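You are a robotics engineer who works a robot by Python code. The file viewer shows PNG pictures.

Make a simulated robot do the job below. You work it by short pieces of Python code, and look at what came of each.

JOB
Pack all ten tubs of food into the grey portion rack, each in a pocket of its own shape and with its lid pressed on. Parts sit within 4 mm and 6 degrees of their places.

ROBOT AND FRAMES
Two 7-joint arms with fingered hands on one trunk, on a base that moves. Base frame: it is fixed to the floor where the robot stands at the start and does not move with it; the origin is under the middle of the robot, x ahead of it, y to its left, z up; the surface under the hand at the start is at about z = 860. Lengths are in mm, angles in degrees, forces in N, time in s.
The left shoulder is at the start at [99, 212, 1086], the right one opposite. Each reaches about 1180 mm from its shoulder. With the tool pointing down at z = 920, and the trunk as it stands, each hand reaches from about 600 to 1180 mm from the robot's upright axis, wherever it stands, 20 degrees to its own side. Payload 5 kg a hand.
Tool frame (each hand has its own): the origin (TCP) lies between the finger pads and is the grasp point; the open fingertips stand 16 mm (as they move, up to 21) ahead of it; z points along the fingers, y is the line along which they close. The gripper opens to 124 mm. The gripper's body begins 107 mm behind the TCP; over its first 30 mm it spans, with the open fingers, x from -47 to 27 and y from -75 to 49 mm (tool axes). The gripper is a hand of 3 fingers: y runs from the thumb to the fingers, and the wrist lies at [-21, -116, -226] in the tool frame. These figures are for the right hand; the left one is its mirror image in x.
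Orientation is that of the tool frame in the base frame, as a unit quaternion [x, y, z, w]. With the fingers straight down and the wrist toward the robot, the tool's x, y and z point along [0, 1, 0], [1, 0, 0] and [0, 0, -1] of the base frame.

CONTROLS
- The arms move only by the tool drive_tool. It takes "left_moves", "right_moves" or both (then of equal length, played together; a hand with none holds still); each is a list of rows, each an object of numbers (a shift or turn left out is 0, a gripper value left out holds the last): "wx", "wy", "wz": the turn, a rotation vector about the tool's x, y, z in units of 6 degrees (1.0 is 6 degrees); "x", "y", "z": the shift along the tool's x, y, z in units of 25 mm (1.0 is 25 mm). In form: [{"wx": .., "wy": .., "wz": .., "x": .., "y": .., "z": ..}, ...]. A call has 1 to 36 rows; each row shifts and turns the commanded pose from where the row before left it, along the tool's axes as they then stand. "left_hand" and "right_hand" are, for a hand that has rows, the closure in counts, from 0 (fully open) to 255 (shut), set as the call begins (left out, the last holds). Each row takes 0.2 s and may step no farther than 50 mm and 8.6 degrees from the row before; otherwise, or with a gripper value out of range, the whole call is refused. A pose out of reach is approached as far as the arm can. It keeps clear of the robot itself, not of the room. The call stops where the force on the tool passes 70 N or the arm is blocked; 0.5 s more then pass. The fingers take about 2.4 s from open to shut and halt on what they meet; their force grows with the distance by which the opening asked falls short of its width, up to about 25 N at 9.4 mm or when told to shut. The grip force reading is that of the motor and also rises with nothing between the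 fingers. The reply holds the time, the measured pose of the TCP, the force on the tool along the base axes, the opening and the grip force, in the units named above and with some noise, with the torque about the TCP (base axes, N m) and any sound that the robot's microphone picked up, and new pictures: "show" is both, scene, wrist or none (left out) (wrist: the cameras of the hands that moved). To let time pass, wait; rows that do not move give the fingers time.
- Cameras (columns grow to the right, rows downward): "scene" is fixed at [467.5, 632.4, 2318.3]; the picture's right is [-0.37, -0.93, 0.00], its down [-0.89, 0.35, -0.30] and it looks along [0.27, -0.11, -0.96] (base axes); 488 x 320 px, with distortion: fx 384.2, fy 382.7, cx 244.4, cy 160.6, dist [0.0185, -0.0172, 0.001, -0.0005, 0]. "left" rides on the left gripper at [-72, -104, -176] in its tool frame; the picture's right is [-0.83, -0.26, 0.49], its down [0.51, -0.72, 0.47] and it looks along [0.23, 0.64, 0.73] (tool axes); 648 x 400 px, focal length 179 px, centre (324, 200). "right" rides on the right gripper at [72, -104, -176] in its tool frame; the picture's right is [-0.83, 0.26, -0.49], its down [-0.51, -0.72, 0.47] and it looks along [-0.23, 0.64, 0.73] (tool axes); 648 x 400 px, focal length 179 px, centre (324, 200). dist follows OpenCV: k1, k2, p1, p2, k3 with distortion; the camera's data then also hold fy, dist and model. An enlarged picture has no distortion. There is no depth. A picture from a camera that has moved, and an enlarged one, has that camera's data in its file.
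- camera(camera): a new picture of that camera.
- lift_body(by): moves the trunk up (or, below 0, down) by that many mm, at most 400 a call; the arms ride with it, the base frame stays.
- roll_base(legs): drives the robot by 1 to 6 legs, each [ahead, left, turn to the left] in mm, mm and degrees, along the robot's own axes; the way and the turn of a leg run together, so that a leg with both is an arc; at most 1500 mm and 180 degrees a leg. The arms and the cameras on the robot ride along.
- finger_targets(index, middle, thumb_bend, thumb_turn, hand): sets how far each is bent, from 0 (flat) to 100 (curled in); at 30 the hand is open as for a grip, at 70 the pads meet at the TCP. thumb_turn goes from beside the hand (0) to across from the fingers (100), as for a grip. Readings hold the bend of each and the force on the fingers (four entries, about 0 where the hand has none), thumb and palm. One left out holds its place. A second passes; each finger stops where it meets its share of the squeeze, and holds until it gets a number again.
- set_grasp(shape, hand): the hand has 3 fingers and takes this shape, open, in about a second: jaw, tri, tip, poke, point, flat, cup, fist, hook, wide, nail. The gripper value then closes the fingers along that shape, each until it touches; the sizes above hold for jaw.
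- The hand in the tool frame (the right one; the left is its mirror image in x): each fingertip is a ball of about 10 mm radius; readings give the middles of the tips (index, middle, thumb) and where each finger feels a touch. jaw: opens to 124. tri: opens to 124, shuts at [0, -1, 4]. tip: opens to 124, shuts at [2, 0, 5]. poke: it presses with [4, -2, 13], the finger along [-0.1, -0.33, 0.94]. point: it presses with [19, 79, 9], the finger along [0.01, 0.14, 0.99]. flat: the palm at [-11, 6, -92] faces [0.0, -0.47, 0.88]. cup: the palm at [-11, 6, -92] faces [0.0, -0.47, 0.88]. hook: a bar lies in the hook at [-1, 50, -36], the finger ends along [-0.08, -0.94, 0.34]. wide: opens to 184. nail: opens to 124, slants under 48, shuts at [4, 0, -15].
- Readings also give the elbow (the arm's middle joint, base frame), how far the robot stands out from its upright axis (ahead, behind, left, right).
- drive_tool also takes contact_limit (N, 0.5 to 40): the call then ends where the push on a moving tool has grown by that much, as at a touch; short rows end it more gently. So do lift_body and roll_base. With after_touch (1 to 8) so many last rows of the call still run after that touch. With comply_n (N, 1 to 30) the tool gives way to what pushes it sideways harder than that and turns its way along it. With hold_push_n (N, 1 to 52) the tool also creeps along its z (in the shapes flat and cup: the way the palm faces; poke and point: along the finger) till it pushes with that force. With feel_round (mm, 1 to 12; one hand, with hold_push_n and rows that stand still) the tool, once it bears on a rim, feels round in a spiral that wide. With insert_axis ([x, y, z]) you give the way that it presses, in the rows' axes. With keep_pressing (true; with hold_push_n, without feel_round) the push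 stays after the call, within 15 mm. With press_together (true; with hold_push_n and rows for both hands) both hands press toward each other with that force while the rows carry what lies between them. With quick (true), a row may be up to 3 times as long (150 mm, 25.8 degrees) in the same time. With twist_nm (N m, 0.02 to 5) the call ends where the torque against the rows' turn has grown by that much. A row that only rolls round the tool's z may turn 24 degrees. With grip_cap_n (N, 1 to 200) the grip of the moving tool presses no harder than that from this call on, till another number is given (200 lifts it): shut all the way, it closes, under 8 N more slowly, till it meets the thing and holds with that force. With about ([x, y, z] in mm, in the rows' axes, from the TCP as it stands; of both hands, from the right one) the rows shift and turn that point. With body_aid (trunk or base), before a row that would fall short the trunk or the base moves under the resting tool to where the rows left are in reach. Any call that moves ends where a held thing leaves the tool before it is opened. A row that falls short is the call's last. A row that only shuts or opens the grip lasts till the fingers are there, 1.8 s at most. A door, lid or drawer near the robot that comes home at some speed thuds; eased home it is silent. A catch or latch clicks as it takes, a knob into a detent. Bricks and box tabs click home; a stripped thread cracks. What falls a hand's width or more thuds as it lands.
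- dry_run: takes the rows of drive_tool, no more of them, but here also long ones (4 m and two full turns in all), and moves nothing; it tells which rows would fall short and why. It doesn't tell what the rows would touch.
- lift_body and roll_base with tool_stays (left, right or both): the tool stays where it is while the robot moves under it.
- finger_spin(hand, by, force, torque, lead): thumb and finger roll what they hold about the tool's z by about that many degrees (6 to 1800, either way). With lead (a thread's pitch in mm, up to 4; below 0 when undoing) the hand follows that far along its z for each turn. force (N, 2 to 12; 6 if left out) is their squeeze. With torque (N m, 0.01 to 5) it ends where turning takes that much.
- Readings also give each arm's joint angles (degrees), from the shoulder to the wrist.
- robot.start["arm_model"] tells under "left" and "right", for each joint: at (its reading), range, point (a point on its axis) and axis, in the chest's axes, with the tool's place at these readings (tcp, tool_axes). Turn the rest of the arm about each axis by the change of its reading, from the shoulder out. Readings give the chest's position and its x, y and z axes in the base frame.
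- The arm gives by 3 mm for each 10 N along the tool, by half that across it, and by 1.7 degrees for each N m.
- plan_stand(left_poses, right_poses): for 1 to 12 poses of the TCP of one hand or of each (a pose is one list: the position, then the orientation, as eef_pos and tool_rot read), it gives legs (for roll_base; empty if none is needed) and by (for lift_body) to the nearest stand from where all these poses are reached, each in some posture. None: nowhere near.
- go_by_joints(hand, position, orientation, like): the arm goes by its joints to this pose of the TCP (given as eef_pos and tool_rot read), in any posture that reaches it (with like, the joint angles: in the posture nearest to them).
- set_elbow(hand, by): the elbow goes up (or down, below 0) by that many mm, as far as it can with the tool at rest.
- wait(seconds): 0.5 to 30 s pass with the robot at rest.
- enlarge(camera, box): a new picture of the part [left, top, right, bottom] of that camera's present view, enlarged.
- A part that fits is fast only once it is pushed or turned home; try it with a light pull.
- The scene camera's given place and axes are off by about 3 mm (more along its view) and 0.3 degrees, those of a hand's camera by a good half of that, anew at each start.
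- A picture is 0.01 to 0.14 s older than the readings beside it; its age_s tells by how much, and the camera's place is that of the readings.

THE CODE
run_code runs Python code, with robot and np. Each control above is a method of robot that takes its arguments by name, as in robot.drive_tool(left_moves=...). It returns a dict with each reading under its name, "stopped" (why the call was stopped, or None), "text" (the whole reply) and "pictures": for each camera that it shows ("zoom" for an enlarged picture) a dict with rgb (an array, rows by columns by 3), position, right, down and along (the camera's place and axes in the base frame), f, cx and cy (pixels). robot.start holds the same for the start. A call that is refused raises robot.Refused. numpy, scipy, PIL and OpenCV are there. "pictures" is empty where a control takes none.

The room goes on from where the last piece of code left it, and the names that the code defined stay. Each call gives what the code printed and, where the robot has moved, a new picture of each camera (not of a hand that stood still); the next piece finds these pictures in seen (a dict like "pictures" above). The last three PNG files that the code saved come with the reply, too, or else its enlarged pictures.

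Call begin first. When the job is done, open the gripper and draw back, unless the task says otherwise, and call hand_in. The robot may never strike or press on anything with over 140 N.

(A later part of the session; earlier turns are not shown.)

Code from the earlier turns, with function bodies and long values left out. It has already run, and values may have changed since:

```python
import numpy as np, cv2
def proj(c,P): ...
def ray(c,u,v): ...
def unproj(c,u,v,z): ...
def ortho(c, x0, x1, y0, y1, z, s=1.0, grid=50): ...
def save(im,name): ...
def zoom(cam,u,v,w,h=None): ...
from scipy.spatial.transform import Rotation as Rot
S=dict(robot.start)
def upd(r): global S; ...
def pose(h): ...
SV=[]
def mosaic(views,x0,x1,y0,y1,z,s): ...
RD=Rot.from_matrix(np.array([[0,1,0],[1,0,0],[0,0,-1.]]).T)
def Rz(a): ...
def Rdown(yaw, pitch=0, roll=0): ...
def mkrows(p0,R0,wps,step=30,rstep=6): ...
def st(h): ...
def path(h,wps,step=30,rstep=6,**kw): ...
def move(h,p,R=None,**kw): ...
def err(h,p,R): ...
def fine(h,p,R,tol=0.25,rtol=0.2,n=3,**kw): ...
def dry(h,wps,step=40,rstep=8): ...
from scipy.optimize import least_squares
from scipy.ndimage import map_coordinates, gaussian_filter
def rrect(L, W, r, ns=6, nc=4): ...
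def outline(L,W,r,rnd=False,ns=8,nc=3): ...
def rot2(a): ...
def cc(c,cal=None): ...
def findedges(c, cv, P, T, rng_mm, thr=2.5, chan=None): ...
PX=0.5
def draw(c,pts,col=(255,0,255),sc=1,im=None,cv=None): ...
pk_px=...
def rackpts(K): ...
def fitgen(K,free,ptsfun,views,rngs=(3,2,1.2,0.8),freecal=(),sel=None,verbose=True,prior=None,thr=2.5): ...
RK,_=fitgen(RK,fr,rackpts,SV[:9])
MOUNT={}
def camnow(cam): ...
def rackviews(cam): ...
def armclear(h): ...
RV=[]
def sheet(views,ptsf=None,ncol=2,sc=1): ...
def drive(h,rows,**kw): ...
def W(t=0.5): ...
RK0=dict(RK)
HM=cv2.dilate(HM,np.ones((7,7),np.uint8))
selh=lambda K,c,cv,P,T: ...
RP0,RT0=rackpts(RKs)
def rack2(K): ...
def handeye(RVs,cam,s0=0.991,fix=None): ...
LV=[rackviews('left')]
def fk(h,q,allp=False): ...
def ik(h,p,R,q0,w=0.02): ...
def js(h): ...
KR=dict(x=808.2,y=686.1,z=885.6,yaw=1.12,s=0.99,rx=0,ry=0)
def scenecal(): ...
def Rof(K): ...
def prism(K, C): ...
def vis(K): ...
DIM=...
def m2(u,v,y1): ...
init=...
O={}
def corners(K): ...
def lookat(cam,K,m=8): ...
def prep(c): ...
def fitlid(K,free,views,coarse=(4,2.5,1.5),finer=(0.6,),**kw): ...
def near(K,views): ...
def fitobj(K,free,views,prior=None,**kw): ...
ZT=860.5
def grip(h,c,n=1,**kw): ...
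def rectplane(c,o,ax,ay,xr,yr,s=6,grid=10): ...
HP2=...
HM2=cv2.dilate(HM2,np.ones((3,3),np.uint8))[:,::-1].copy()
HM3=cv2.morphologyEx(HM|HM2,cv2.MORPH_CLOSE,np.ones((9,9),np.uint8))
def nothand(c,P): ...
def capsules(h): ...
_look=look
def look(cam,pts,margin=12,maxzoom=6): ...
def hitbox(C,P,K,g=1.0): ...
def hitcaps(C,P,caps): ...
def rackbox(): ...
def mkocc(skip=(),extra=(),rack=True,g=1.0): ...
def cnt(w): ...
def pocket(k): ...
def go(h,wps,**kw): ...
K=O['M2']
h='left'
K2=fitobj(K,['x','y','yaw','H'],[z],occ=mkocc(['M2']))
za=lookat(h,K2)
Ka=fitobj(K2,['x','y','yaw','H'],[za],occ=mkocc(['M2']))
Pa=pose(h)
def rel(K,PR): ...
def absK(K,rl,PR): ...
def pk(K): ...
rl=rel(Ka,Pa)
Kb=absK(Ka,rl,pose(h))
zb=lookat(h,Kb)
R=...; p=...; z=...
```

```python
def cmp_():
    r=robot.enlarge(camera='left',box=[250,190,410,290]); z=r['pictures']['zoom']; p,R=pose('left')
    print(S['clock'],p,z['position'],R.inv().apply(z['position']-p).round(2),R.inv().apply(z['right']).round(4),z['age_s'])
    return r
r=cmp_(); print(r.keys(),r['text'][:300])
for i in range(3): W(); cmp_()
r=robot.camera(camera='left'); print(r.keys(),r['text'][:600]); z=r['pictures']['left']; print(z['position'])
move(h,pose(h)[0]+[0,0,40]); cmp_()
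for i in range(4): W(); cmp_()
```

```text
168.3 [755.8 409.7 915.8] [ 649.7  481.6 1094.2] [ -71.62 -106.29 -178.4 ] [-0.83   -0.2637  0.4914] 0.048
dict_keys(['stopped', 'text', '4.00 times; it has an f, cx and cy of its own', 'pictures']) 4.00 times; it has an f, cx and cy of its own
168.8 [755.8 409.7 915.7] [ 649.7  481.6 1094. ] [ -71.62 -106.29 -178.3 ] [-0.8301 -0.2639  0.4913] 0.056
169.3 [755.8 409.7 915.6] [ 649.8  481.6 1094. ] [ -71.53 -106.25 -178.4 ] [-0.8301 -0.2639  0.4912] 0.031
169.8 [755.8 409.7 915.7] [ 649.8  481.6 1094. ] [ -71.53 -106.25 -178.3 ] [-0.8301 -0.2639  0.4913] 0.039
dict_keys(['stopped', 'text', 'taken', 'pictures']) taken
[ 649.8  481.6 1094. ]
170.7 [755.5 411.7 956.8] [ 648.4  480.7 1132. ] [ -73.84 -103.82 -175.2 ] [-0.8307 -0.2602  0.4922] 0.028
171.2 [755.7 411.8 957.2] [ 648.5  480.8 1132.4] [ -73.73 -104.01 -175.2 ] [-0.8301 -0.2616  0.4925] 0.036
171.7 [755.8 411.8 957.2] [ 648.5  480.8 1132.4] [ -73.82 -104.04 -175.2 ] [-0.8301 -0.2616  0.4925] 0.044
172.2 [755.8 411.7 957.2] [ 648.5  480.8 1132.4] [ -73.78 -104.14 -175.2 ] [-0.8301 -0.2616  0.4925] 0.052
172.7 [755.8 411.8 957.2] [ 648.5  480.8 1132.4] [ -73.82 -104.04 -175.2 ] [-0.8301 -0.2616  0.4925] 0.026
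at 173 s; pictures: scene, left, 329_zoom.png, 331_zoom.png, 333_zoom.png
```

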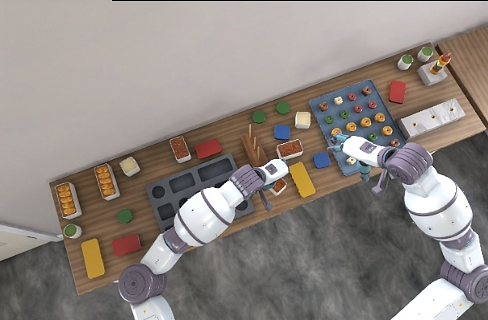

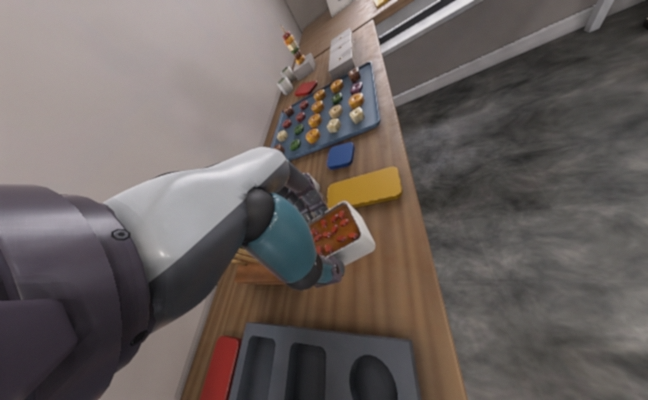

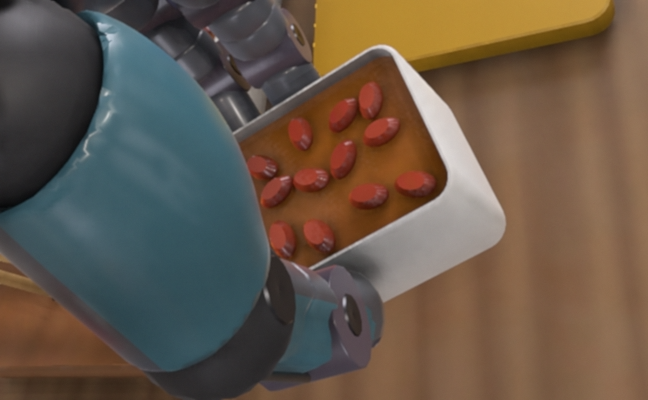

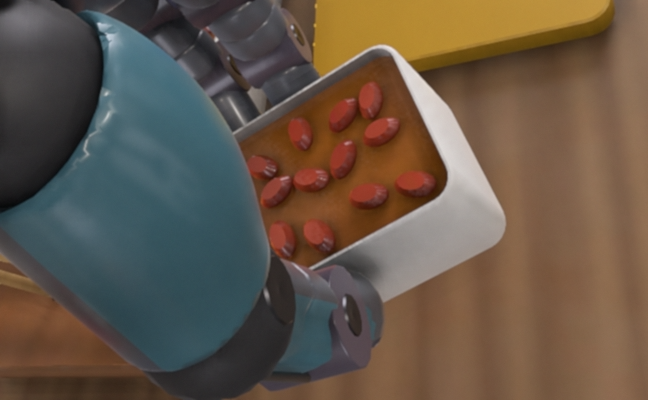

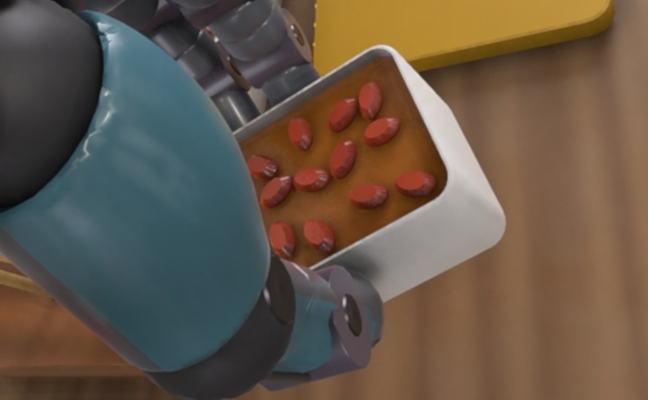

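```python
def camRT(cv): return cv['position'],Rot.from_matrix(np.stack([cv['right'],cv['down'],cv['along']],1))
filled=set()
RPK=np.array(['o']*96+sum([[k]*(40 if k[0]=='R' else 44) for k in pk_px],[])); assert len(RPK)==len(RP0)
def rackfix(views,occ,dof=6,rngs=(3.5,2,1.2,0.8),verbose=True):
    # camera correction so that the rack appears at KR; sets c['cv']
    sel=lambda K,c,cv,P,T: nothand(c,P)&~occ(c,cv,P)&~np.isin(RPK,list(filled))
    fr=['x','y','z','yaw','rx','ry'][:dof]
    K,_=fitgen(KR,fr,rack2,views,rngs=rngs,sel=sel,verbose=verbose,prior={k:(KR[k],0.15 if k in 'xyz' else 1.5) for k in fr})
    D=Rof(KR)*Rof(K).inv(); a=np.array([K['x'],K['y'],K['z']]); b=np.array([KR['x'],KR['y'],KR['z']])
    def tf(c):
        cv=cc(c); cv['position']=D.apply(cv['position']-a)+b
        for k in('right','down','along'): cv[k]=D.apply(cv[k])
        c['cv']={k:v for k,v in cv.items() if k not in('rgb','g','cv','caps')}
    for c in views: tf(c)
    return K,tf
rlc=rel(Ka,camRT(cc(za)))   # tub in camera frame
def tcp_from_cam(h,cv):
    # nominal TCP from a (corrected) camera pose
    p,R=camRT(cv); Rm=Rot.from_matrix(MNT[h][1].T); Rt=R*Rm.inv(); return p-Rt.apply(MNT[h][0]),Rt
MNT={}
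for hh,VV in(('left',LV),('right',RV)):
    ps=[];Rs=[]
    for vs in VV:
        p,R=vs[0]['tcp']; cp,cR=camRT(cc(vs[0])); ps.append(R.inv().apply(cp-p)); Rs.append(R.inv()*cR)
    print(hh,np.mean(ps,0).round(2),np.std(ps,0).round(2))
    MNT[hh]=(np.mean(ps,0),Rot.concatenate(Rs).mean().as_matrix().T)
tg=np.r_[pocket('Mn'),940.]
go(h,[([750,420,985],None),([735,560,985],Rdown(-30)),(tg+[0,0,30],Rdown(1.1)),(tg,None)],step=20); js(h)
def relmove(h,d,rv=(0,0,0),n=None,**kw):
    p,R=pose(h); return drive(h,mkrows(p,R,[(p+np.array(d,float),Rot.from_rotvec(rv,degrees=True)*R)],kw.pop('step',30),kw.pop('rstep',6)),**kw)
last=None
for d in [(0,0,0),(1,0,0),(1,0,0),(-2,0,0),(0,1,0),(0,-1,0),(0,0,-3),(0,0,3),(10,0,0),(-10,0,0)]:
    relmove(h,d); vs=rackviews(h); Kh=absK(Ka,rlc,camRT(cc(vs[0])))
    rackfix(vs,mkocc(['M2'],[Kh],False,3),verbose=False)
    a=tcp_from_cam(h,vs[0]['cv'])[0]; b=tcp_from_cam(h,cc(vs[0]))[0]
    print(d,'rack',a.round(2),'camplace',b.round(2),'eef',pose(h)[0],(tcp_from_cam(h,vs[0]['cv'])[1]*RD.inv()).as_euler('ZYX',degrees=True).round(2))
```

```text
left [ -73.1  -104.25 -174.99] [0.79 0.81 0.53]
right [  69.91 -106.36 -176.39] [0.79 0.64 0.84]
left p=[726.3 643.6 938.4] ypr=[ 1.  -0.2 -0. ] F=[0.1, 0.4, -2.0] w=48.2 gf=12.2 stop=None [127.0, 28.1, -81.2, 113.0, 57.1, -94.3, 82.1] [539.0, 1095.3, 1097.7]
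(0, 0, 0) rack [727.56 642.86 938.69] camplace [725.96 643.75 937.62] eef [726.8 643.5 938.3] [ 0.88 -0.18  0.04]
(1, 0, 0) rack [728.67 642.61 939.09] camplace [728.27 640.92 937.87] eef [727.3 642.5 938.8] [ 0.9  -0.17  0.05]
(1, 0, 0) rack [728.69 642.49 939.09] camplace [728.23 640.9  937.99] eef [727.2 642.5 938.9] [ 0.9  -0.17  0.05]
(-2, 0, 0) rack [727.84 642.74 939.28] camplace [726.76 642.7  938.47] eef [727.7 642.5 938.4] [ 0.87 -0.16  0.04]
(0, 1, 0) rack [727.82 642.79 939.35] camplace [726.84 642.71 938.47] eef [727.8 642.6 938.4] [ 0.88 -0.17  0.04]
(0, -1, 0) rack [727.84 642.83 939.34] camplace [726.81 642.83 938.46] eef [727.8 642.6 938.4] [ 0.9  -0.17  0.05]
(0, 0, -3) rack [727.99 642.81 936.53] camplace [728.03 642.35 934.85] eef [726.9 642.3 936. ] [ 0.88 -0.16  0.05]
(0, 0, 3) rack [727.55 642.47 939.36] camplace [726.89 641.19 938.07] eef [727.  642.5 938.2] [ 0.89 -0.16  0.04]
(10, 0, 0) rack [737.43 643.23 939.1 ] camplace [736.66 644.5  938.62] eef [736.9 642.6 938.5] [ 0.89 -0.15  0.08]
(-10, 0, 0) rack [727.19 642.36 939.44] camplace [726.43 642.13 939.25] eef [726.3 641.5 938.6] [ 0.87 -0.28  0.01]
at 181 s; pictures: scene, left, 404_zoom.png, 405_zoom.png, 406_zoom.png
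```

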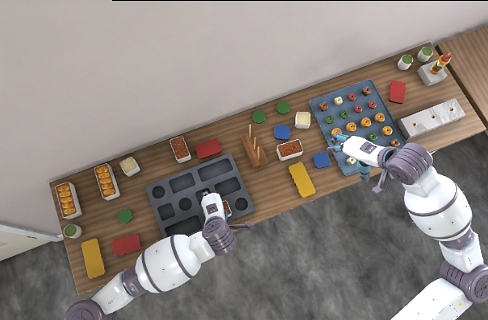

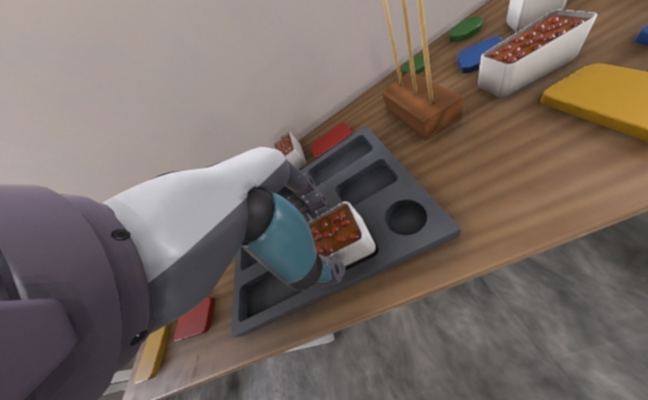

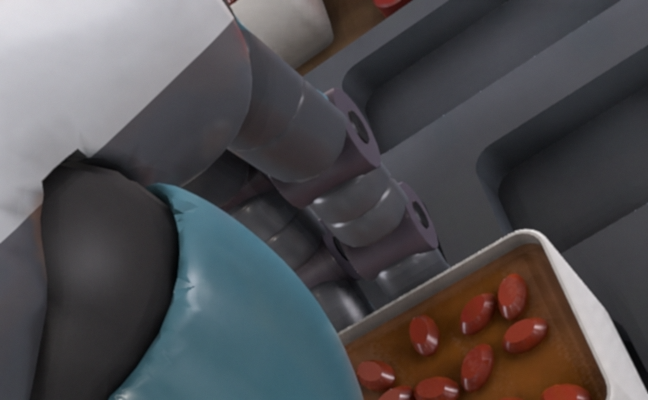

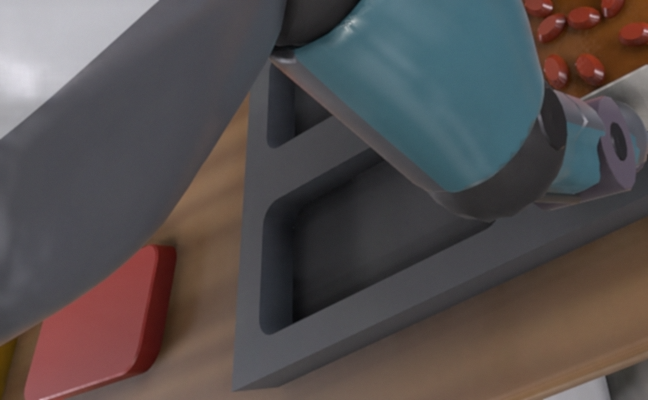

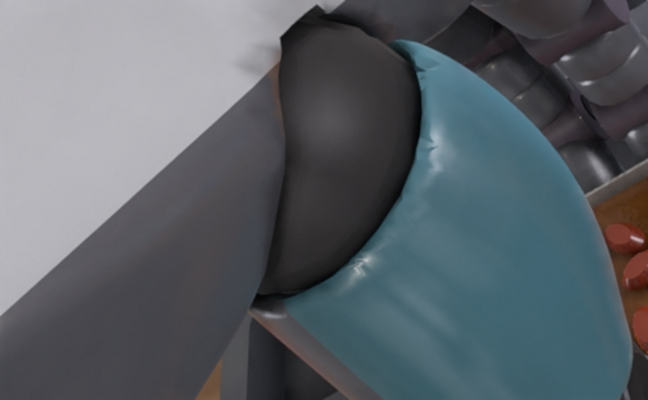

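```python
def rackviews2(cam,near=None):
    # two or three medium zooms of the rack parts that this camera can see
    out=[]
    for dy in(-120,0,120):
        P=np.array([[RK['x']+a,RK['y']+dy+b,RK['z']] for a in(-125,125) for b in(-60,60)])
        z=look(cam,P,4)
        if z is not None: out.append(z)
    return out
for d in [(0,0,0),(0.5,0,0),(0.5,0,0),(-1,0,0),(0,0.5,0),(0,0.5,0),(0,-1,0),(0,0,-1),(0,0,1)]:
    relmove(h,d); W(0.5); vs=rackviews(h); Kh=absK(Ka,rlc,camRT(cc(vs[0])))
    rackfix(vs,mkocc(['M2'],[Kh],False,3),verbose=False)
    a=tcp_from_cam(h,vs[0]['cv'])[0]
    print(d,'rack',a.round(2),'eef',pose(h)[0],(tcp_from_cam(h,vs[0]['cv'])[1]*RD.inv()).as_euler('ZYX',degrees=True).round(2))
save(np.zeros((8,8,3),np.uint8),'a.png')
```

```text
(0, 0, 0) rack [727.5  642.16 939.25] eef [726.6 641.3 938.4] [ 0.89 -0.17  0.04]
(0.5, 0, 0) rack [727.43 642.17 939.27] eef [726.6 641.3 938.4] [ 0.89 -0.18  0.04]
(0.5, 0, 0) rack [728.22 641.97 939.56] eef [727.4 642.  939.3] [ 0.89 -0.17  0.05]
(-1, 0, 0) rack [727.42 642.39 939.81] eef [726.4 641.7 939. ] [ 0.89 -0.17  0.05]
(0, 0.5, 0) rack [727.12 643.51 939.27] eef [726.9 642.1 938.8] [ 0.89 -0.17  0.02]
(0, 0.5, 0) rack [727.77 643.75 938.84] eef [728.5 643.5 938.9] [ 0.89 -0.18  0.05]
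(0, -1, 0) rack [727.55 642.82 939.1 ] eef [726.3 642.8 938.4] [ 0.89 -0.18  0.04]
(0, 0, -1) rack [727.67 642.72 938.3 ] eef [727.2 642.3 936.9] [ 0.89 -0.17  0.04]
(0, 0, 1) rack [727.65 642.75 938.29] eef [727.2 642.3 937. ] [ 0.88 -0.18  0.04]
at 190 s; pictures: scene, a.png
```

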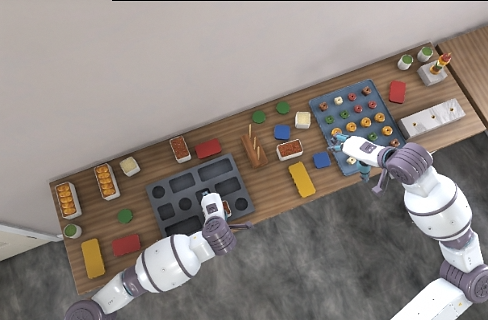

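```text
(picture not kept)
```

```python
go('right',[([730,330,1050],Rdown(10)),([730,330,985],None)]); js('right'); W()
def other(h): return 'right' if h=='left' else 'left'
def measure(h,name,K0_,rlc,cams,free=('x','y','z','yaw','rx','ry'),verbose=True):
    views=[]; Kh=None
    for cam in cams:
        vs=rackviews2(cam)
        if Kh is None: Kh=absK(K0_,rlc,camRT(cc(vs[0])))
        Kr,tf=rackfix(vs,mkocc([name],[Kh],False,3),verbose=verbose)
        if cam==h: Kh=absK(K0_,rlc,camRT(vs[0]['cv']))
        z=lookat(cam,Kh); tf(z); views.append(z)
    return Kh,views
Kh,vw=measure(h,'M2',Ka,rlc,['left','right']); print(pk(Kh),pocket('Mn'))
oc=mkocc(['M2'])
for v in(vw[:1],vw[1:],vw):
    Kf=fitobj(Kh,['x','y','z','yaw','rx','ry'],v,occ=oc,rngs=(2.1,1.2,0.8))
Kg=fitobj(Kf,['x','y','z','yaw','rx','ry','H','W','L','t','r'],vw,occ=oc,rngs=(1.2,0.8))
save(sheet(vw,vis(Kf)),'a.png')
```

```text
right p=[729.7 329.3 987.7] ypr=[10.3  0.2  0. ] F=[-0.2, -0.1, -0.2] w=123.8 gf=0.0 stop=None [123.1, 72.0, -70.8, 113.1, 76.7, -73.7, 31.5] [278.9, 34.5, 1091.5]
n 400 med|r| 0.089 per view [(156, 0.09), (159, 0.08), (85, 0.1)]
n 507 med|r| 0.067 per view [(191, 0.07), (213, 0.07), (103, 0.06)]
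{'x': 728.1, 'y': 643.08, 'z': 897.75, 'yaw': -178.82, 'rx': 0.01, 'ry': 0.14} [727.15856256 643.41258173]
{'x': 726.72, 'y': 643.04, 'z': 900.04, 'yaw': -178.86, 'rx': -0.62, 'ry': 0.02} [(51, 0.04)] 
{'x': 727.1, 'y': 641.87, 'z': 898.83, 'yaw': -179.35, 'rx': 1.72, 'ry': 0.34} [(69, 0.07)] 
{'x': 727.04, 'y': 642.96, 'z': 898.92, 'yaw': -179.23, 'rx': 0.95, 'ry': 0.12} [(39, 0.08), (71, 0.08)] 
{'x': 726.57, 'y': 641.24, 'z': 898.8, 'yaw': -178.98, 'rx': -0.16, 'ry': 0.37, 'H': 46.62, 'W': 52.79, 'L': 88.24, 't': 1.05, 'r': 6.96} [(52, 0.04), (75, 0.05)]
at 193 s; pictures: scene, right, a.png
```

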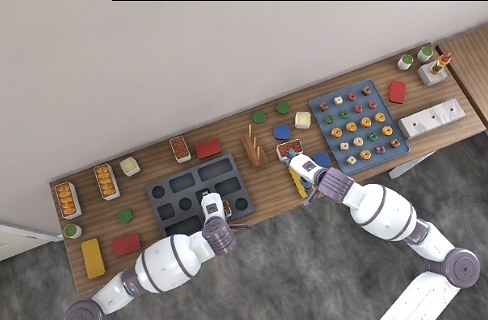

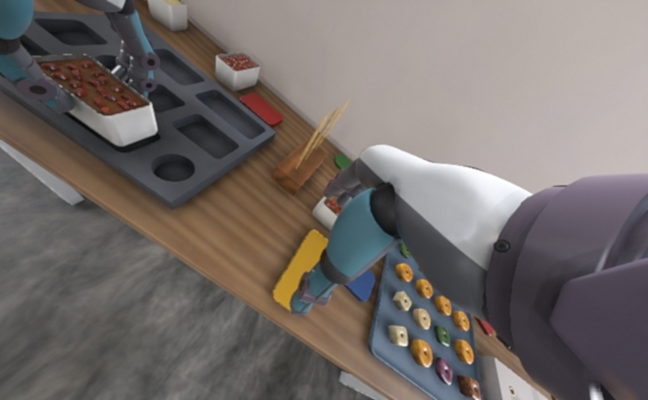

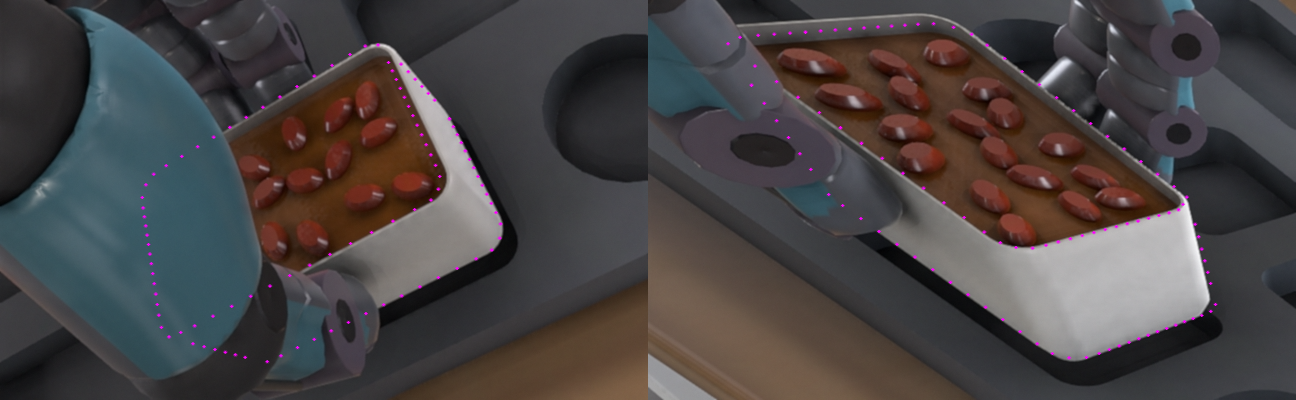

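```python
def chan(c,ty):
    key='ch'+ty
    if key not in c:
        g=gaussian_filter(c['rgb'].astype(np.float32),(0.7,0.7,0)); r,gg,b=g[...,0],g[...,1],g[...,2]
        c[key]={'t':b*0.7+gg*0.3,'lM':r-1.0*gg-0.2*b,'lL':0.6*r+0.5*gg-1.25*b,'lR':gg-0.7*r-0.3*b,'lS':b-r}[ty]
    return c[key]
def findpol(c,cv,P,T,I,rng_mm,ty,thr):
    uv=proj(cv,P); t=proj(cv,P+T*0.5)-uv; t/=np.linalg.norm(t,axis=1,keepdims=True)+1e-9
    n=np.stack([t[:,1],-t[:,0]],1); n*=np.sign(((proj(cv,P+I*0.5)-uv)*n).sum(1))[:,None]   # toward object
    dep=(P-cv['position'])@cv['along']
    dirs=(P-cv['position']); dirs/=np.linalg.norm(dirs,axis=1,keepdims=True); e=np.cross(T,dirs); e/=np.linalg.norm(e,axis=1,keepdims=True)+1e-9
    ppm=abs(((proj(cv,P+e*0.5)-uv)*n).sum(1))*2+1e-6
    R=max(3,int(np.ceil(rng_mm*np.median(ppm))))
    g=chan(c,ty); h,w=g.shape
    idx=np.where((dep>20)&(uv[:,0]>4)&(uv[:,0]<w-5)&(uv[:,1]>4)&(uv[:,1]<h-5))[0]
    if len(idx)==0: return idx,np.zeros((0,2)),np.zeros((0,2)),np.zeros(0)
    s=np.arange(-R-1,R+1.01,0.5); prof=0
    for o in (-2,-1,0,1,2):
        q=uv[idx,None]+n[idx,None]*s[None,:,None]+o*t[idx,None]-PX
        prof=prof+map_coordinates(g,[q[...,1],q[...,0]],order=1,mode='nearest')/5
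    d=prof[:,2:]-prof[:,:-2]; s=s[1:-1]; wgt=np.exp(-0.5*(s/(R*0.9))**2)
    pk_=np.zeros_like(d,bool); pk_[:,1:-1]=(d[:,1:-1]>=d[:,:-2])&(d[:,1:-1]>=d[:,2:])
    j=np.clip(np.argmax(d*wgt*pk_,1),1,len(s)-2); ii=np.arange(len(idx)); a,b,e=d[ii,j-1],d[ii,j],d[ii,j+1]
    off=s[j]+0.5*np.clip(0.5*(a-e)/(a-2*b+e-1e-9),-1,1); k=(b>thr)&pk_[ii,j]
    return idx[k],(uv[idx]+n[idx]*off[:,None])[k],n[idx][k],1/ppm[idx][k]
def inside(K,P,T,G):
    R=Rof(K); up=R.apply([0,0,1.]); n=np.cross(T,up); I=np.zeros_like(P)
    I[G==0]=-n[G==0]-up*0.3; I[G==1]=up-n[G==1]*0.3; I[G==2]=n[G==2]-up*0.3
    cen=np.array([K['x'],K['y'],K['z']])+up*K['H']/2; I[G==3]=(cen-P[G==3])/30
    return I
def getcv(c): return c['cv'] if 'cv' in c else {k:v for k,v in cc(c).items() if k in('position','right','down','along','f','cx','cy')}
def fitobj(K,free,views,rngs=(3.5,2,1.2,0.8),groups=(0,1,2,3),occ=None,verbose=True,nuis=0,thr=None,prior=None):
    K=dict(K); K.setdefault('rx',0.); K.setdefault('ry',0.); cvs=[getcv(c) for c in views]; sh=np.zeros((len(views),3))
    ty='t' if K['ty'][0]=='t' else K['ty']; thr=thr or (4 if ty=='t' else 1.5)
    pr={k:(K[k],0.03) for k in free}; pr.update(prior or {}); nf=len(free)
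    for rng in rngs:
        obs=[]
        for j,(c,cv) in enumerate(zip(views,cvs)):
            cv=dict(cv,position=cv['position']+sh[j])
            P,T,V,G=prism(K,cv['position']); I=inside(K,P,T,G); V=V&np.isin(G,groups)&nothand(c,P)
            if occ is not None: V&=~occ(c,cv,P)
            s=np.where(V)[0]
            if len(s)==0: continue
            i,q,n,m=findpol(c,cv,P[s],T[s],I[s],rng,ty,thr)
            if len(i)>3: obs.append((j,s[i],q,n,m))
        def res(x,split=False):
            K2=dict(K); K2.update(zip(free,x)); out=[]
            for j,i,q,n,m in obs:
                cv=dict(cvs[j],position=cvs[j]['position']+(x[nf+3*j:nf+3*j+3] if nuis else 0))
                out.append(((proj(cv,prism(K2,cv['position'])[0][i])-q)*n).sum(1)*m)
            if split: return out
            if nuis: out.append(x[nf:]*nuis)
            out.append(np.array([(K2[k]-v[0])*v[1] for k,v in pr.items()]))
            return np.concatenate(out)
        nobs=sum(len(o[1]) for o in obs); fs=max(0.2,rng/5)
        def rres(x):
            r=res(x); a=r[:nobs]/fs
            r[:nobs]=np.sign(a)*fs*np.sqrt(2*(np.sqrt(1+a*a)-1) if rng>1.5 else np.log1p(a*a)); return r
        sol=least_squares(rres,np.r_[[K[k] for k in free],sh.ravel() if nuis else []],max_nfev=12)
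        K.update(zip(free,map(float,sol.x)))
        if nuis: sh=sol.x[nf:].reshape(-1,3)
    K['q']=[(len(a),round(float(np.median(abs(a))),2),int((abs(a)>0.4).sum())) for a in res(sol.x,True)]
    if verbose: print({k:round(K[k],2) for k in free},K['q'], sh.round(1).tolist() if nuis else '')
    return K
def vis(K):
    def f(c):
        P,T,V,G=prism(K,getcv(c)['position']); return P[V]
    return f
D6=['x','y','z','yaw','rx','ry']
for v in(vw[:1],vw[1:],vw):
    Kf=fitobj(Kh,D6,v,occ=oc)
Kg=fitobj(Kf,D6+['H','W','L','t','r'],vw,occ=oc,rngs=(2,1.2,0.8))
Kg2=fitobj(dict(Kg,tap=0),D6+['H','W','L','t','r','tap'],vw,occ=oc,rngs=(1.2,0.8))
save(sheet(vw,vis(Kg),1,2),'a.png')
```

```text
{'x': 726.74, 'y': 643.05, 'z': 900.0, 'yaw': -178.88, 'rx': -0.61, 'ry': 0.01} [(51, 0.04, 0)] 
{'x': 726.52, 'y': 644.37, 'z': 900.08, 'yaw': -178.61, 'rx': -0.72, 'ry': 0.03} [(67, 0.05, 0)] 
{'x': 726.12, 'y': 642.84, 'z': 901.25, 'yaw': -178.76, 'rx': -0.5, 'ry': 0.12} [(51, 0.08, 1), (69, 0.07, 5)] 
{'x': 726.51, 'y': 643.18, 'z': 898.77, 'yaw': -178.97, 'rx': -0.06, 'ry': 0.28, 'H': 46.56, 'W': 52.78, 'L': 92.18, 't': 1.02, 'r': 7.05} [(51, 0.05, 4), (81, 0.05, 0)] 
{'x': 726.25, 'y': 642.97, 'z': 898.67, 'yaw': -178.99, 'rx': 0.03, 'ry': 0.23, 'H': 46.55, 'W': 53.4, 'L': 92.97, 't': 1.58, 'r': 7.27, 'tap': 0.61} [(51, 0.06, 3), (79, 0.04, 0)]
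at 193 s; pictures: a.png
```

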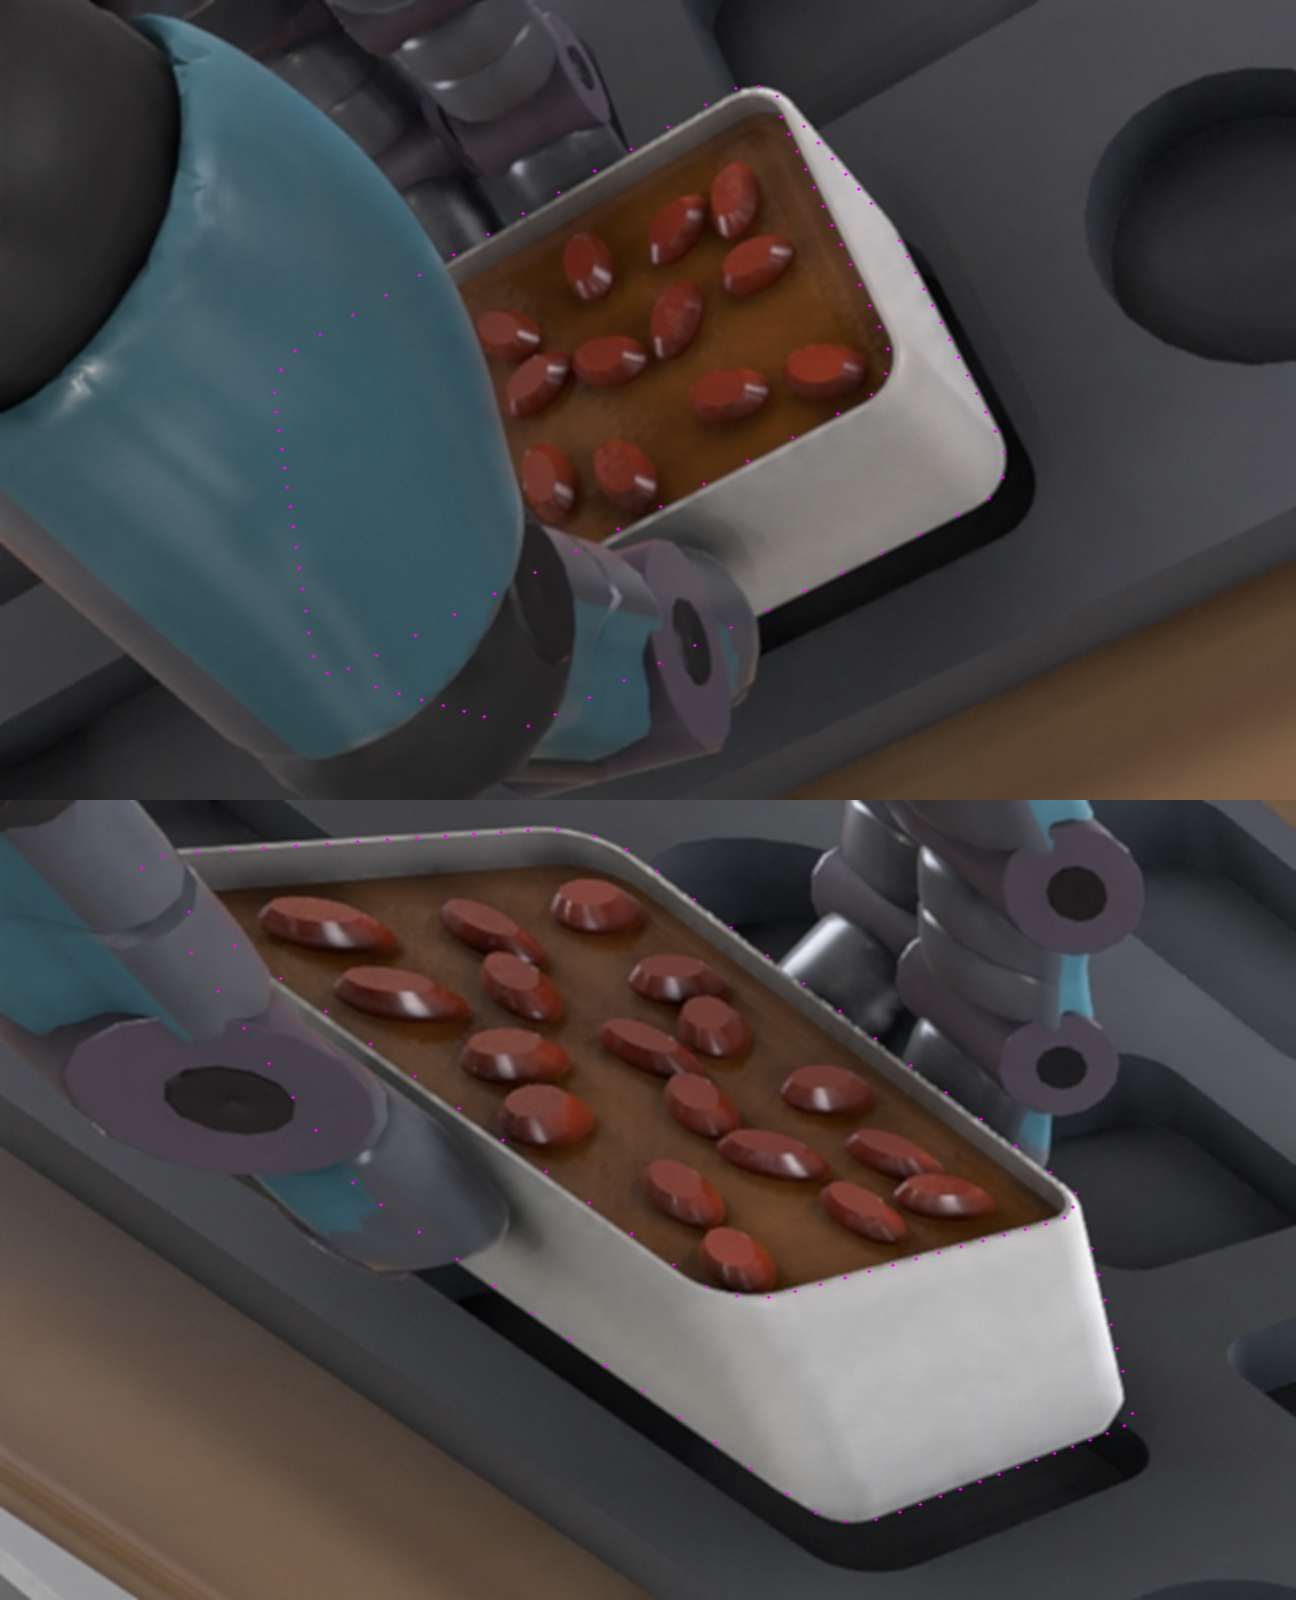

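```python
def draw(c,pts,col=(255,0,255),sc=1,im=None,cv=None):
    cv=cv or getcv(c)
    if im is None: im=cv2.resize(c['rgb'],None,fx=sc,fy=sc,interpolation=cv2.INTER_CUBIC)
    uv=proj(cv,pts)*sc-0.5
    for u,v in uv:
        if abs(u)<5000 and abs(v)<5000: cv2.circle(im,(int(u*16),int(v*16)),16,col,-1,cv2.LINE_AA,4)
    return im
Kg=fitobj(dict(Kf,fb=1.5,tap=0),D6+['H','W','L','t','r','fb'],vw,occ=oc,rngs=(2,1.2,0.8))
Kg3=fitobj(dict(Kg,W=54,L=92,r=8),D6+['H','t','fb'],vw,occ=oc,rngs=(2,1.2,0.8))
save(sheet(vw,vis(Kg),1,2),'a.png')
```

```text
{'x': 725.87, 'y': 642.86, 'z': 892.03, 'yaw': -178.81, 'rx': -0.3, 'ry': -0.03, 'H': 53.48, 'W': 53.55, 'L': 92.29, 't': 1.61, 'r': 7.78, 'fb': 11.45} [(51, 0.02, 0), (83, 0.03, 0)] 
{'x': 725.56, 'y': 642.66, 'z': 889.01, 'yaw': -178.64, 'rx': -0.55, 'ry': -0.11, 'H': 56.68, 't': 1.93, 'fb': 16.62} [(51, 0.05, 0), (83, 0.04, 1)]
at 193 s; pictures: a.png
```

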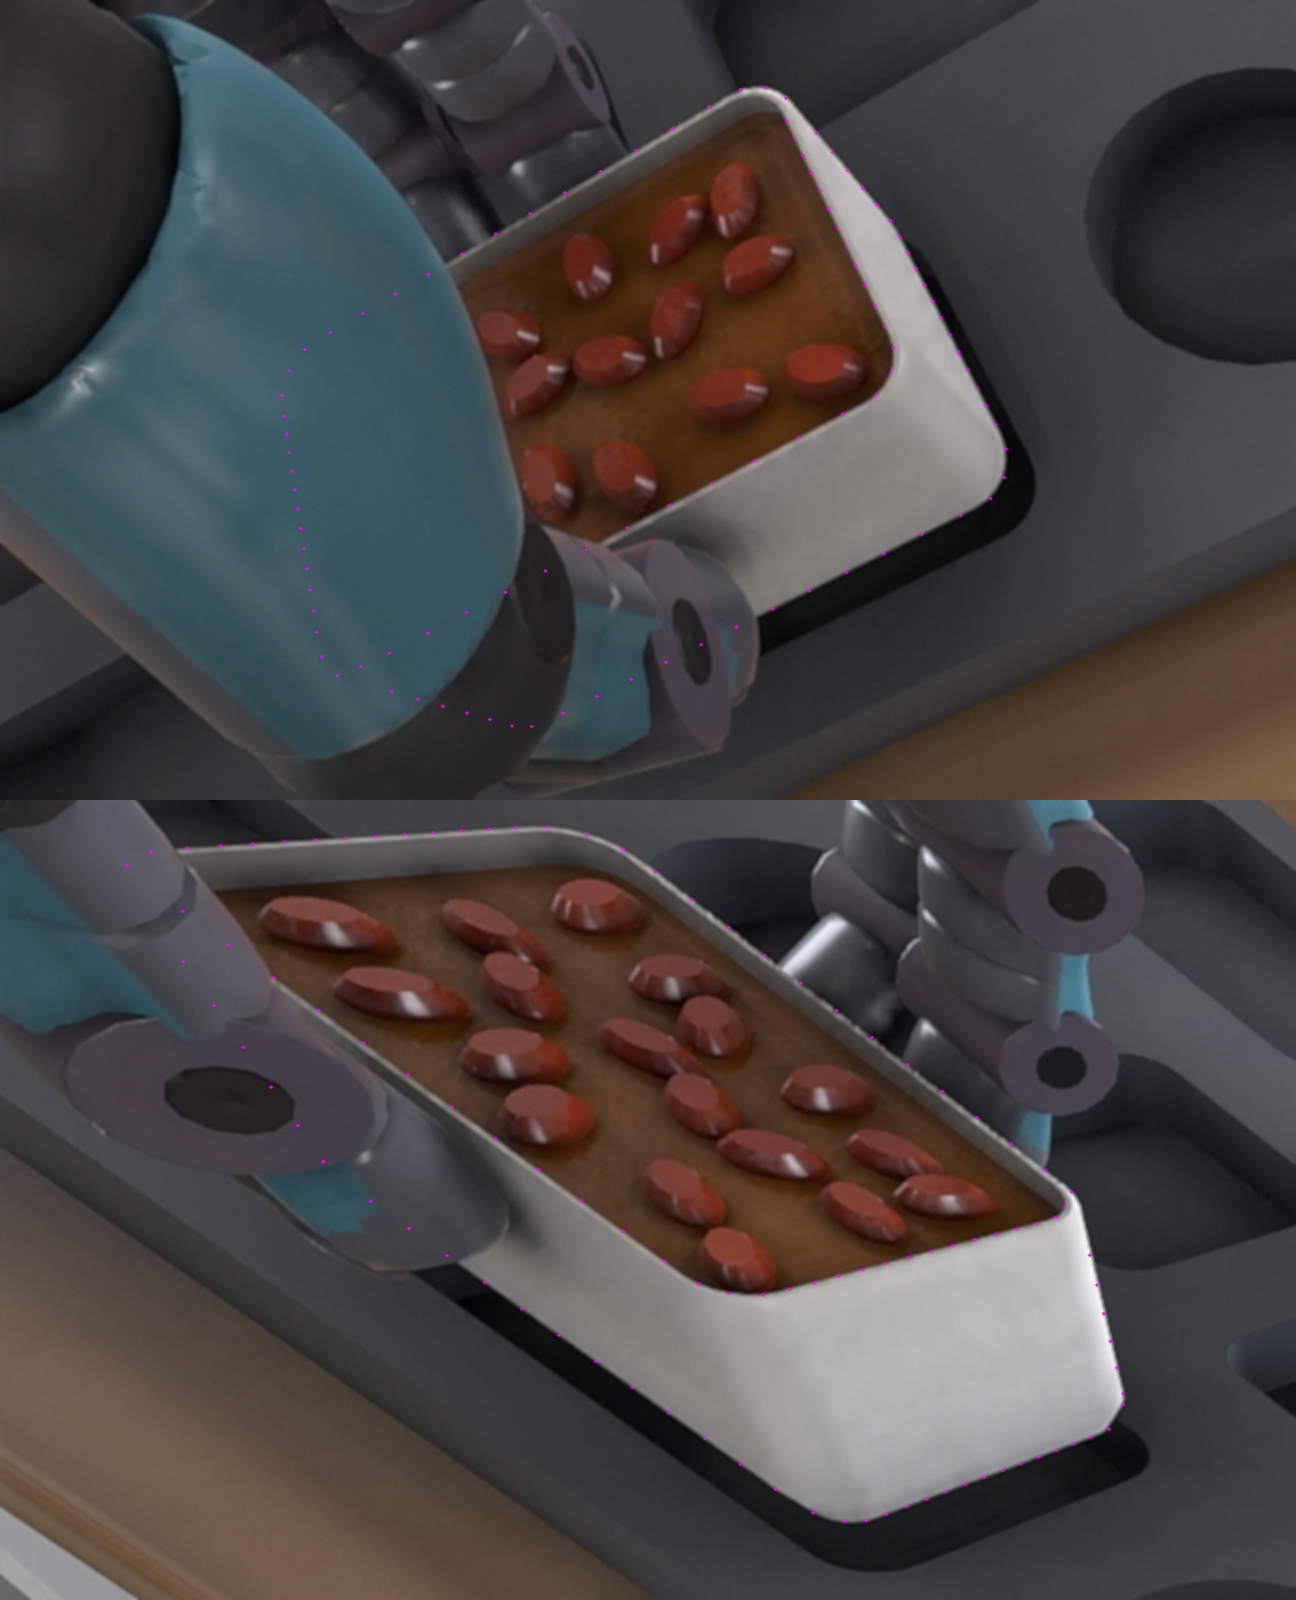

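```python
_prism=prism
def prism(K,C):
    if 'ch' not in K: return _prism(K,C)
    P,T,V,G=_prism(dict(K,fb=0,tap=0),C)
    R=Rof(K); up=R.apply([0,0,1.]); k=G==1; n=np.cross(T[k],up); d=C-P[k]; a=(d*n).sum(1); b=d@up
    low=(a*K['ch']-b*K['ci'])>0     # chamfer face visible
    P[k]+=np.where(low[:,None],-n*K['ci'],up*K['ch'])
    return P,T,V,G
for ch,ci in((4,2),(3,3),(5,3)):
    Kg=fitobj(dict(Kf,W=53.6,L=92,r=7.8,t=1.6,H=48,z=897.5,ch=ch,ci=ci,fb=0),D6+['H','W','L','t','r','ch','ci'],vw,occ=oc,rngs=(1.5,0.8))
# scene views, tubs on the table
for k in('L1','L2','S1','M3','S2','R1','R3'):
    print(k,end=' '); fitobj(dict(O[k],z=ZT,H=48,ch=4,ci=2.5,t=1.6),['x','y','W','ch','t']+([] if O[k]['rnd'] else ['yaw','L','r']),near(O[k],SV),rngs=(2,1.2,0.8))
```

```text
{'x': 725.57, 'y': 642.78, 'z': 895.62, 'yaw': -178.71, 'rx': -0.45, 'ry': -0.26, 'H': 49.97, 'W': 53.8, 'L': 92.09, 't': 1.73, 'r': 7.76, 'ch': 6.89, 'ci': 3.13} [(51, 0.04, 0), (82, 0.03, 0)] 
{'x': 726.52, 'y': 643.18, 'z': 896.77, 'yaw': -178.97, 'rx': -0.06, 'ry': 0.29, 'H': 48.57, 'W': 52.77, 'L': 92.17, 't': 1.02, 'r': 7.07, 'ch': 2.0, 'ci': 3.0} [(51, 0.05, 4), (81, 0.05, 0)] 
{'x': 725.59, 'y': 642.79, 'z': 895.18, 'yaw': -178.72, 'rx': -0.45, 'ry': -0.25, 'H': 50.41, 'W': 53.79, 'L': 92.09, 't': 1.72, 'r': 7.77, 'ch': 7.3, 'ci': 3.48} [(51, 0.04, 0), (82, 0.04, 0)] 
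L1 {'x': 980.13, 'y': 1146.14, 'W': 54.2, 'ch': 6.25, 't': 2.01, 'yaw': 90.29, 'L': 130.05, 'r': 8.45} [(101, 0.02, 0), (6, 0.04, 0)] 
L2 {'x': 997.05, 'y': 992.68, 'W': 54.08, 'ch': 5.98, 't': 1.89, 'yaw': 90.74, 'L': 129.87, 'r': 8.2} [(30, 0.03, 0), (101, 0.04, 0)] 
S1 {'x': 1023.68, 'y': 894.4, 'W': 53.79, 'ch': 5.38, 't': 1.69, 'yaw': 9.89, 'L': 53.98, 'r': 8.14} [(97, 0.04, 0), (93, 0.05, 0)] 
M3 {'x': 859.25, 'y': 293.89, 'W': 54.17, 'ch': 5.79, 't': 1.74, 'yaw': -3.54, 'L': 92.14, 'r': 8.14} [(50, 0.11, 0), (90, 0.06, 0), (23, 0.05, 0)] 
S2 {'x': 957.36, 'y': 193.4, 'W': 53.33, 'ch': 3.91, 't': 1.29, 'yaw': -23.15, 'L': 53.77, 'r': 7.82} [(101, 0.09, 2), (101, 0.09, 0)] 
R1 {'x': 861.77, 'y': 1158.62, 'W': 47.78, 'ch': 6.13, 't': 1.92} [(55, 0.05, 0), (20, 0.09, 0)] 
R3 {'x': 1044.59, 'y': -411.86, 'W': 47.94, 'ch': 6.38, 't': 2.34} [(66, 0.08, 1), (92, 0.09, 0)]
at 193 s; pictures: none, as the robot has not moved
```

```python
for ty in('tL','tM','tS','tR'):
    DIM[ty].update(W=47.9 if ty=='tR' else 53.9,L={'tL':130,'tM':92,'tS':53.9,'tR':47.9}[ty],r=7.9,t=1.72,H=49.,ch=6.,ci=2.8,fb=0)
for k in init:
    if O[k]['ty'][0]=='t':
        O[k].update(DIM[O[k]['ty']],z=ZT)
        if k!='M2': O[k]=fitobj(O[k],['x','y']+([] if O[k]['rnd'] else ['yaw']),near(O[k],SV),rngs=(2,1.2,0.8),verbose=False)
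Kf=fitobj(dict(Kf,**DIM['tM'])|dict(z=896.5),D6,vw,occ=oc,rngs=(2,1.2,0.8))
d=pocket('Mn')-[Kf['x'],Kf['y']]
relmove(h,[d[0],d[1],-6]); W(); f0=np.array(S[h+'_mean force']); print(st(h))
r=relmove(h,[0,0,-30],step=2,contact_limit=4); print(st(h)); W(); print(st(h),S[h+'_mean force'],f0,S[h+'_bend'],S[h+'_fingertips'])
```

```text
{'x': 725.56, 'y': 642.72, 'z': 896.58, 'yaw': -178.7, 'rx': -0.47, 'ry': -0.31} [(51, 0.02, 0), (82, 0.08, 0)] 
left p=[729.1 642.9 932.4] ypr=[ 1.  -0.2  0.1] F=[0.2, 0.4, -1.4] w=48.1 gf=11.8 stop=None
  >> stopped in row 13 (left hand): the force on the tool changed by as much as was asked; the commanded pose now lies on the row's line, as far along as the tool got
left p=[729.2 643.9 910.2] ypr=[ 1.  -0.2 -0. ] F=[0.7, 0.5, -2.1] w=48.1 gf=12.1 stop=stopped in row 13 (left hand): the force on the tool changed by as much as was asked; the commanded pose now lies on the row's line, as far along as the tool got
left p=[729.2 643.9 910.3] ypr=[ 1.  -0.2 -0. ] F=[0.0, 0.4, -1.8] w=48.1 gf=12.0 stop=None [0.05, 0.22, -1.67] [ 0.   -0.16 -2.33] [55.0, 55.0, 54.0, 100.0] [[-7.6, 33.6, 4.9], [14.8, 31.9, 5.4], [-0.3, -35.7, 3.1]]
at 198 s; pictures: scene, left
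```

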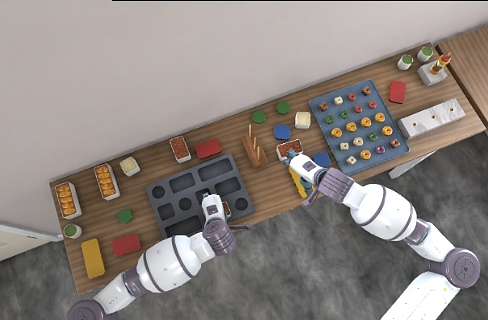

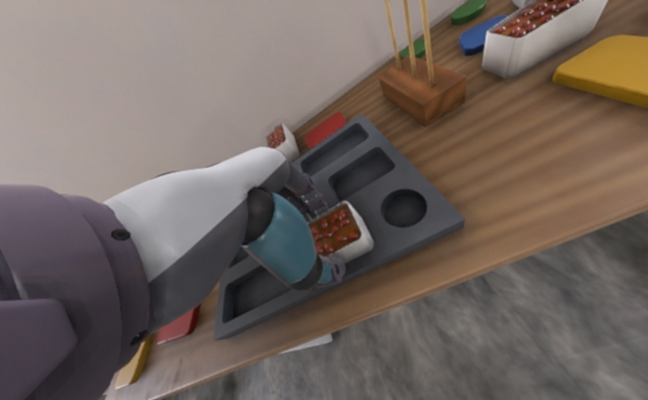

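```python
relmove(h,[0,0,-1.5]); W(); print(st(h),S[h+'_mean force'],S[h+'_torque'])
b=S[h+'_bend']
r=upd(robot.finger_targets(hand=h,index=b[0]-7,middle=b[1]-7,thumb_bend=b[2]-2.5)); print(st(h),S[h+'_bend'],S[h+'_fingertips'],S[h+'_finger forces'])
W(); print(st(h),S[h+'_bend'],S[h+'_fingertips'],S[h+'_finger forces'],S[h+'_mean force'])
```

```text
left p=[729.2 643.9 909.9] ypr=[ 1.  -0.2 -0. ] F=[0.0, -0.3, 0.4] w=48.1 gf=12.1 stop=None [0.45, 0.23, 1.17] [-0.02, -0.02, 0.0]
left p=[728.7 643.8 907.5] ypr=[ 1.  -0.2  0.1] F=[-0.1, -0.4, 0.5] w=69.9 gf=0.0 stop=None [48.0, 48.0, 50.0, 100.0] [[-7.6, 43.5, 5.5], [15.4, 42.9, 5.3], [1.0, -39.9, 3.5]] [0.0, 0.0, 0.1, 0.1, 0.0, 0.0]
left p=[728.8 643.8 907.6] ypr=[ 1.  -0.2  0.1] F=[-0.6, 0.5, -0.4] w=69.6 gf=0.1 stop=None [48.0, 48.0, 51.0, 100.0] [[-7.6, 43.5, 5.5], [15.4, 42.9, 5.3], [1.0, -39.9, 3.5]] [0.0, 0.0, 0.1, 0.0, 0.0, 0.0] [-0.16, -0.06, -0.12]
at 200 s; pictures: scene, left
```

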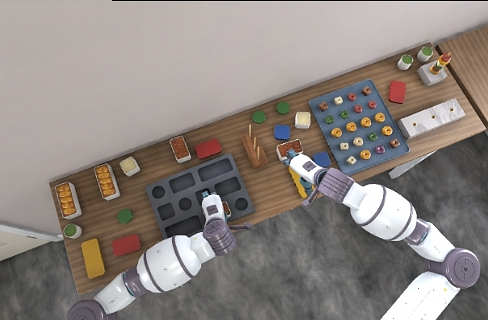

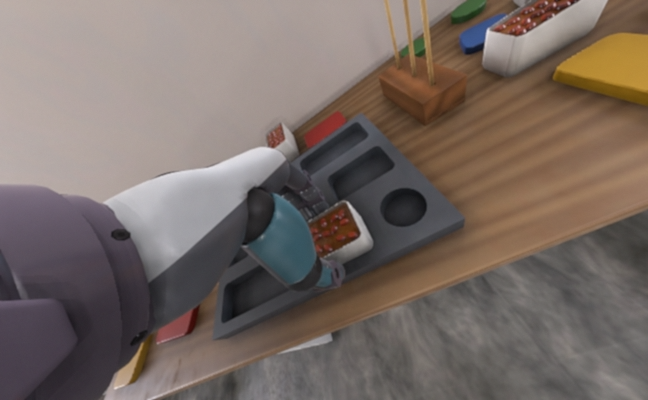

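```python
relmove(h,[0,0,30],step=10); go(h,[([740,780,1000],Rdown(0))]); W()
def survey(name,K,cams,skip=()):
    views=[]
    for cam in cams:
        if cam=='scene': z=lookat('scene',K,15); views.append(z); continue
        vs=rackviews2(cam); Kr,tf=rackfix(vs,mkocc([name],[K],False,3),verbose=False)
        z=lookat(cam,K); tf(z); views.append(z)
    return views
filled.add('Mn'); PLACE={'M2':'Mn'}
K=dict(Kf,x=pocket('Mn')[0],y=pocket('Mn')[1],z=868,rx=0,ry=0,yaw=1.1)
vw=survey('M2',K,['left','right','scene'])
K=fitobj(K,D6,vw,occ=mkocc(['M2']),groups=(0,2,3)); O['M2']=K; print('top',K['z']+K['H'],pocket('Mn'))
for v in vw: fitobj(K,['x','y','z','yaw'],[v],occ=mkocc(['M2']),groups=(0,2,3))
save(sheet(vw,vis(K)),'a.png')
```

```text
{'x': 727.37, 'y': 643.18, 'z': 868.21, 'yaw': 1.38, 'rx': -0.2, 'ry': 0.04} [(68, 0.04, 0), (67, 0.05, 0), (66, 0.08, 0)] 
top 917.2118476685237 [727.15856256 643.41258173]
{'x': 727.44, 'y': 643.24, 'z': 867.93, 'yaw': 1.32} [(68, 0.05, 0)] 
{'x': 727.47, 'y': 643.48, 'z': 867.99, 'yaw': 1.45} [(67, 0.03, 0)] 
{'x': 727.17, 'y': 643.05, 'z': 869.43, 'yaw': 1.35} [(66, 0.04, 0)]
at 204 s; pictures: scene, left, a.png
```

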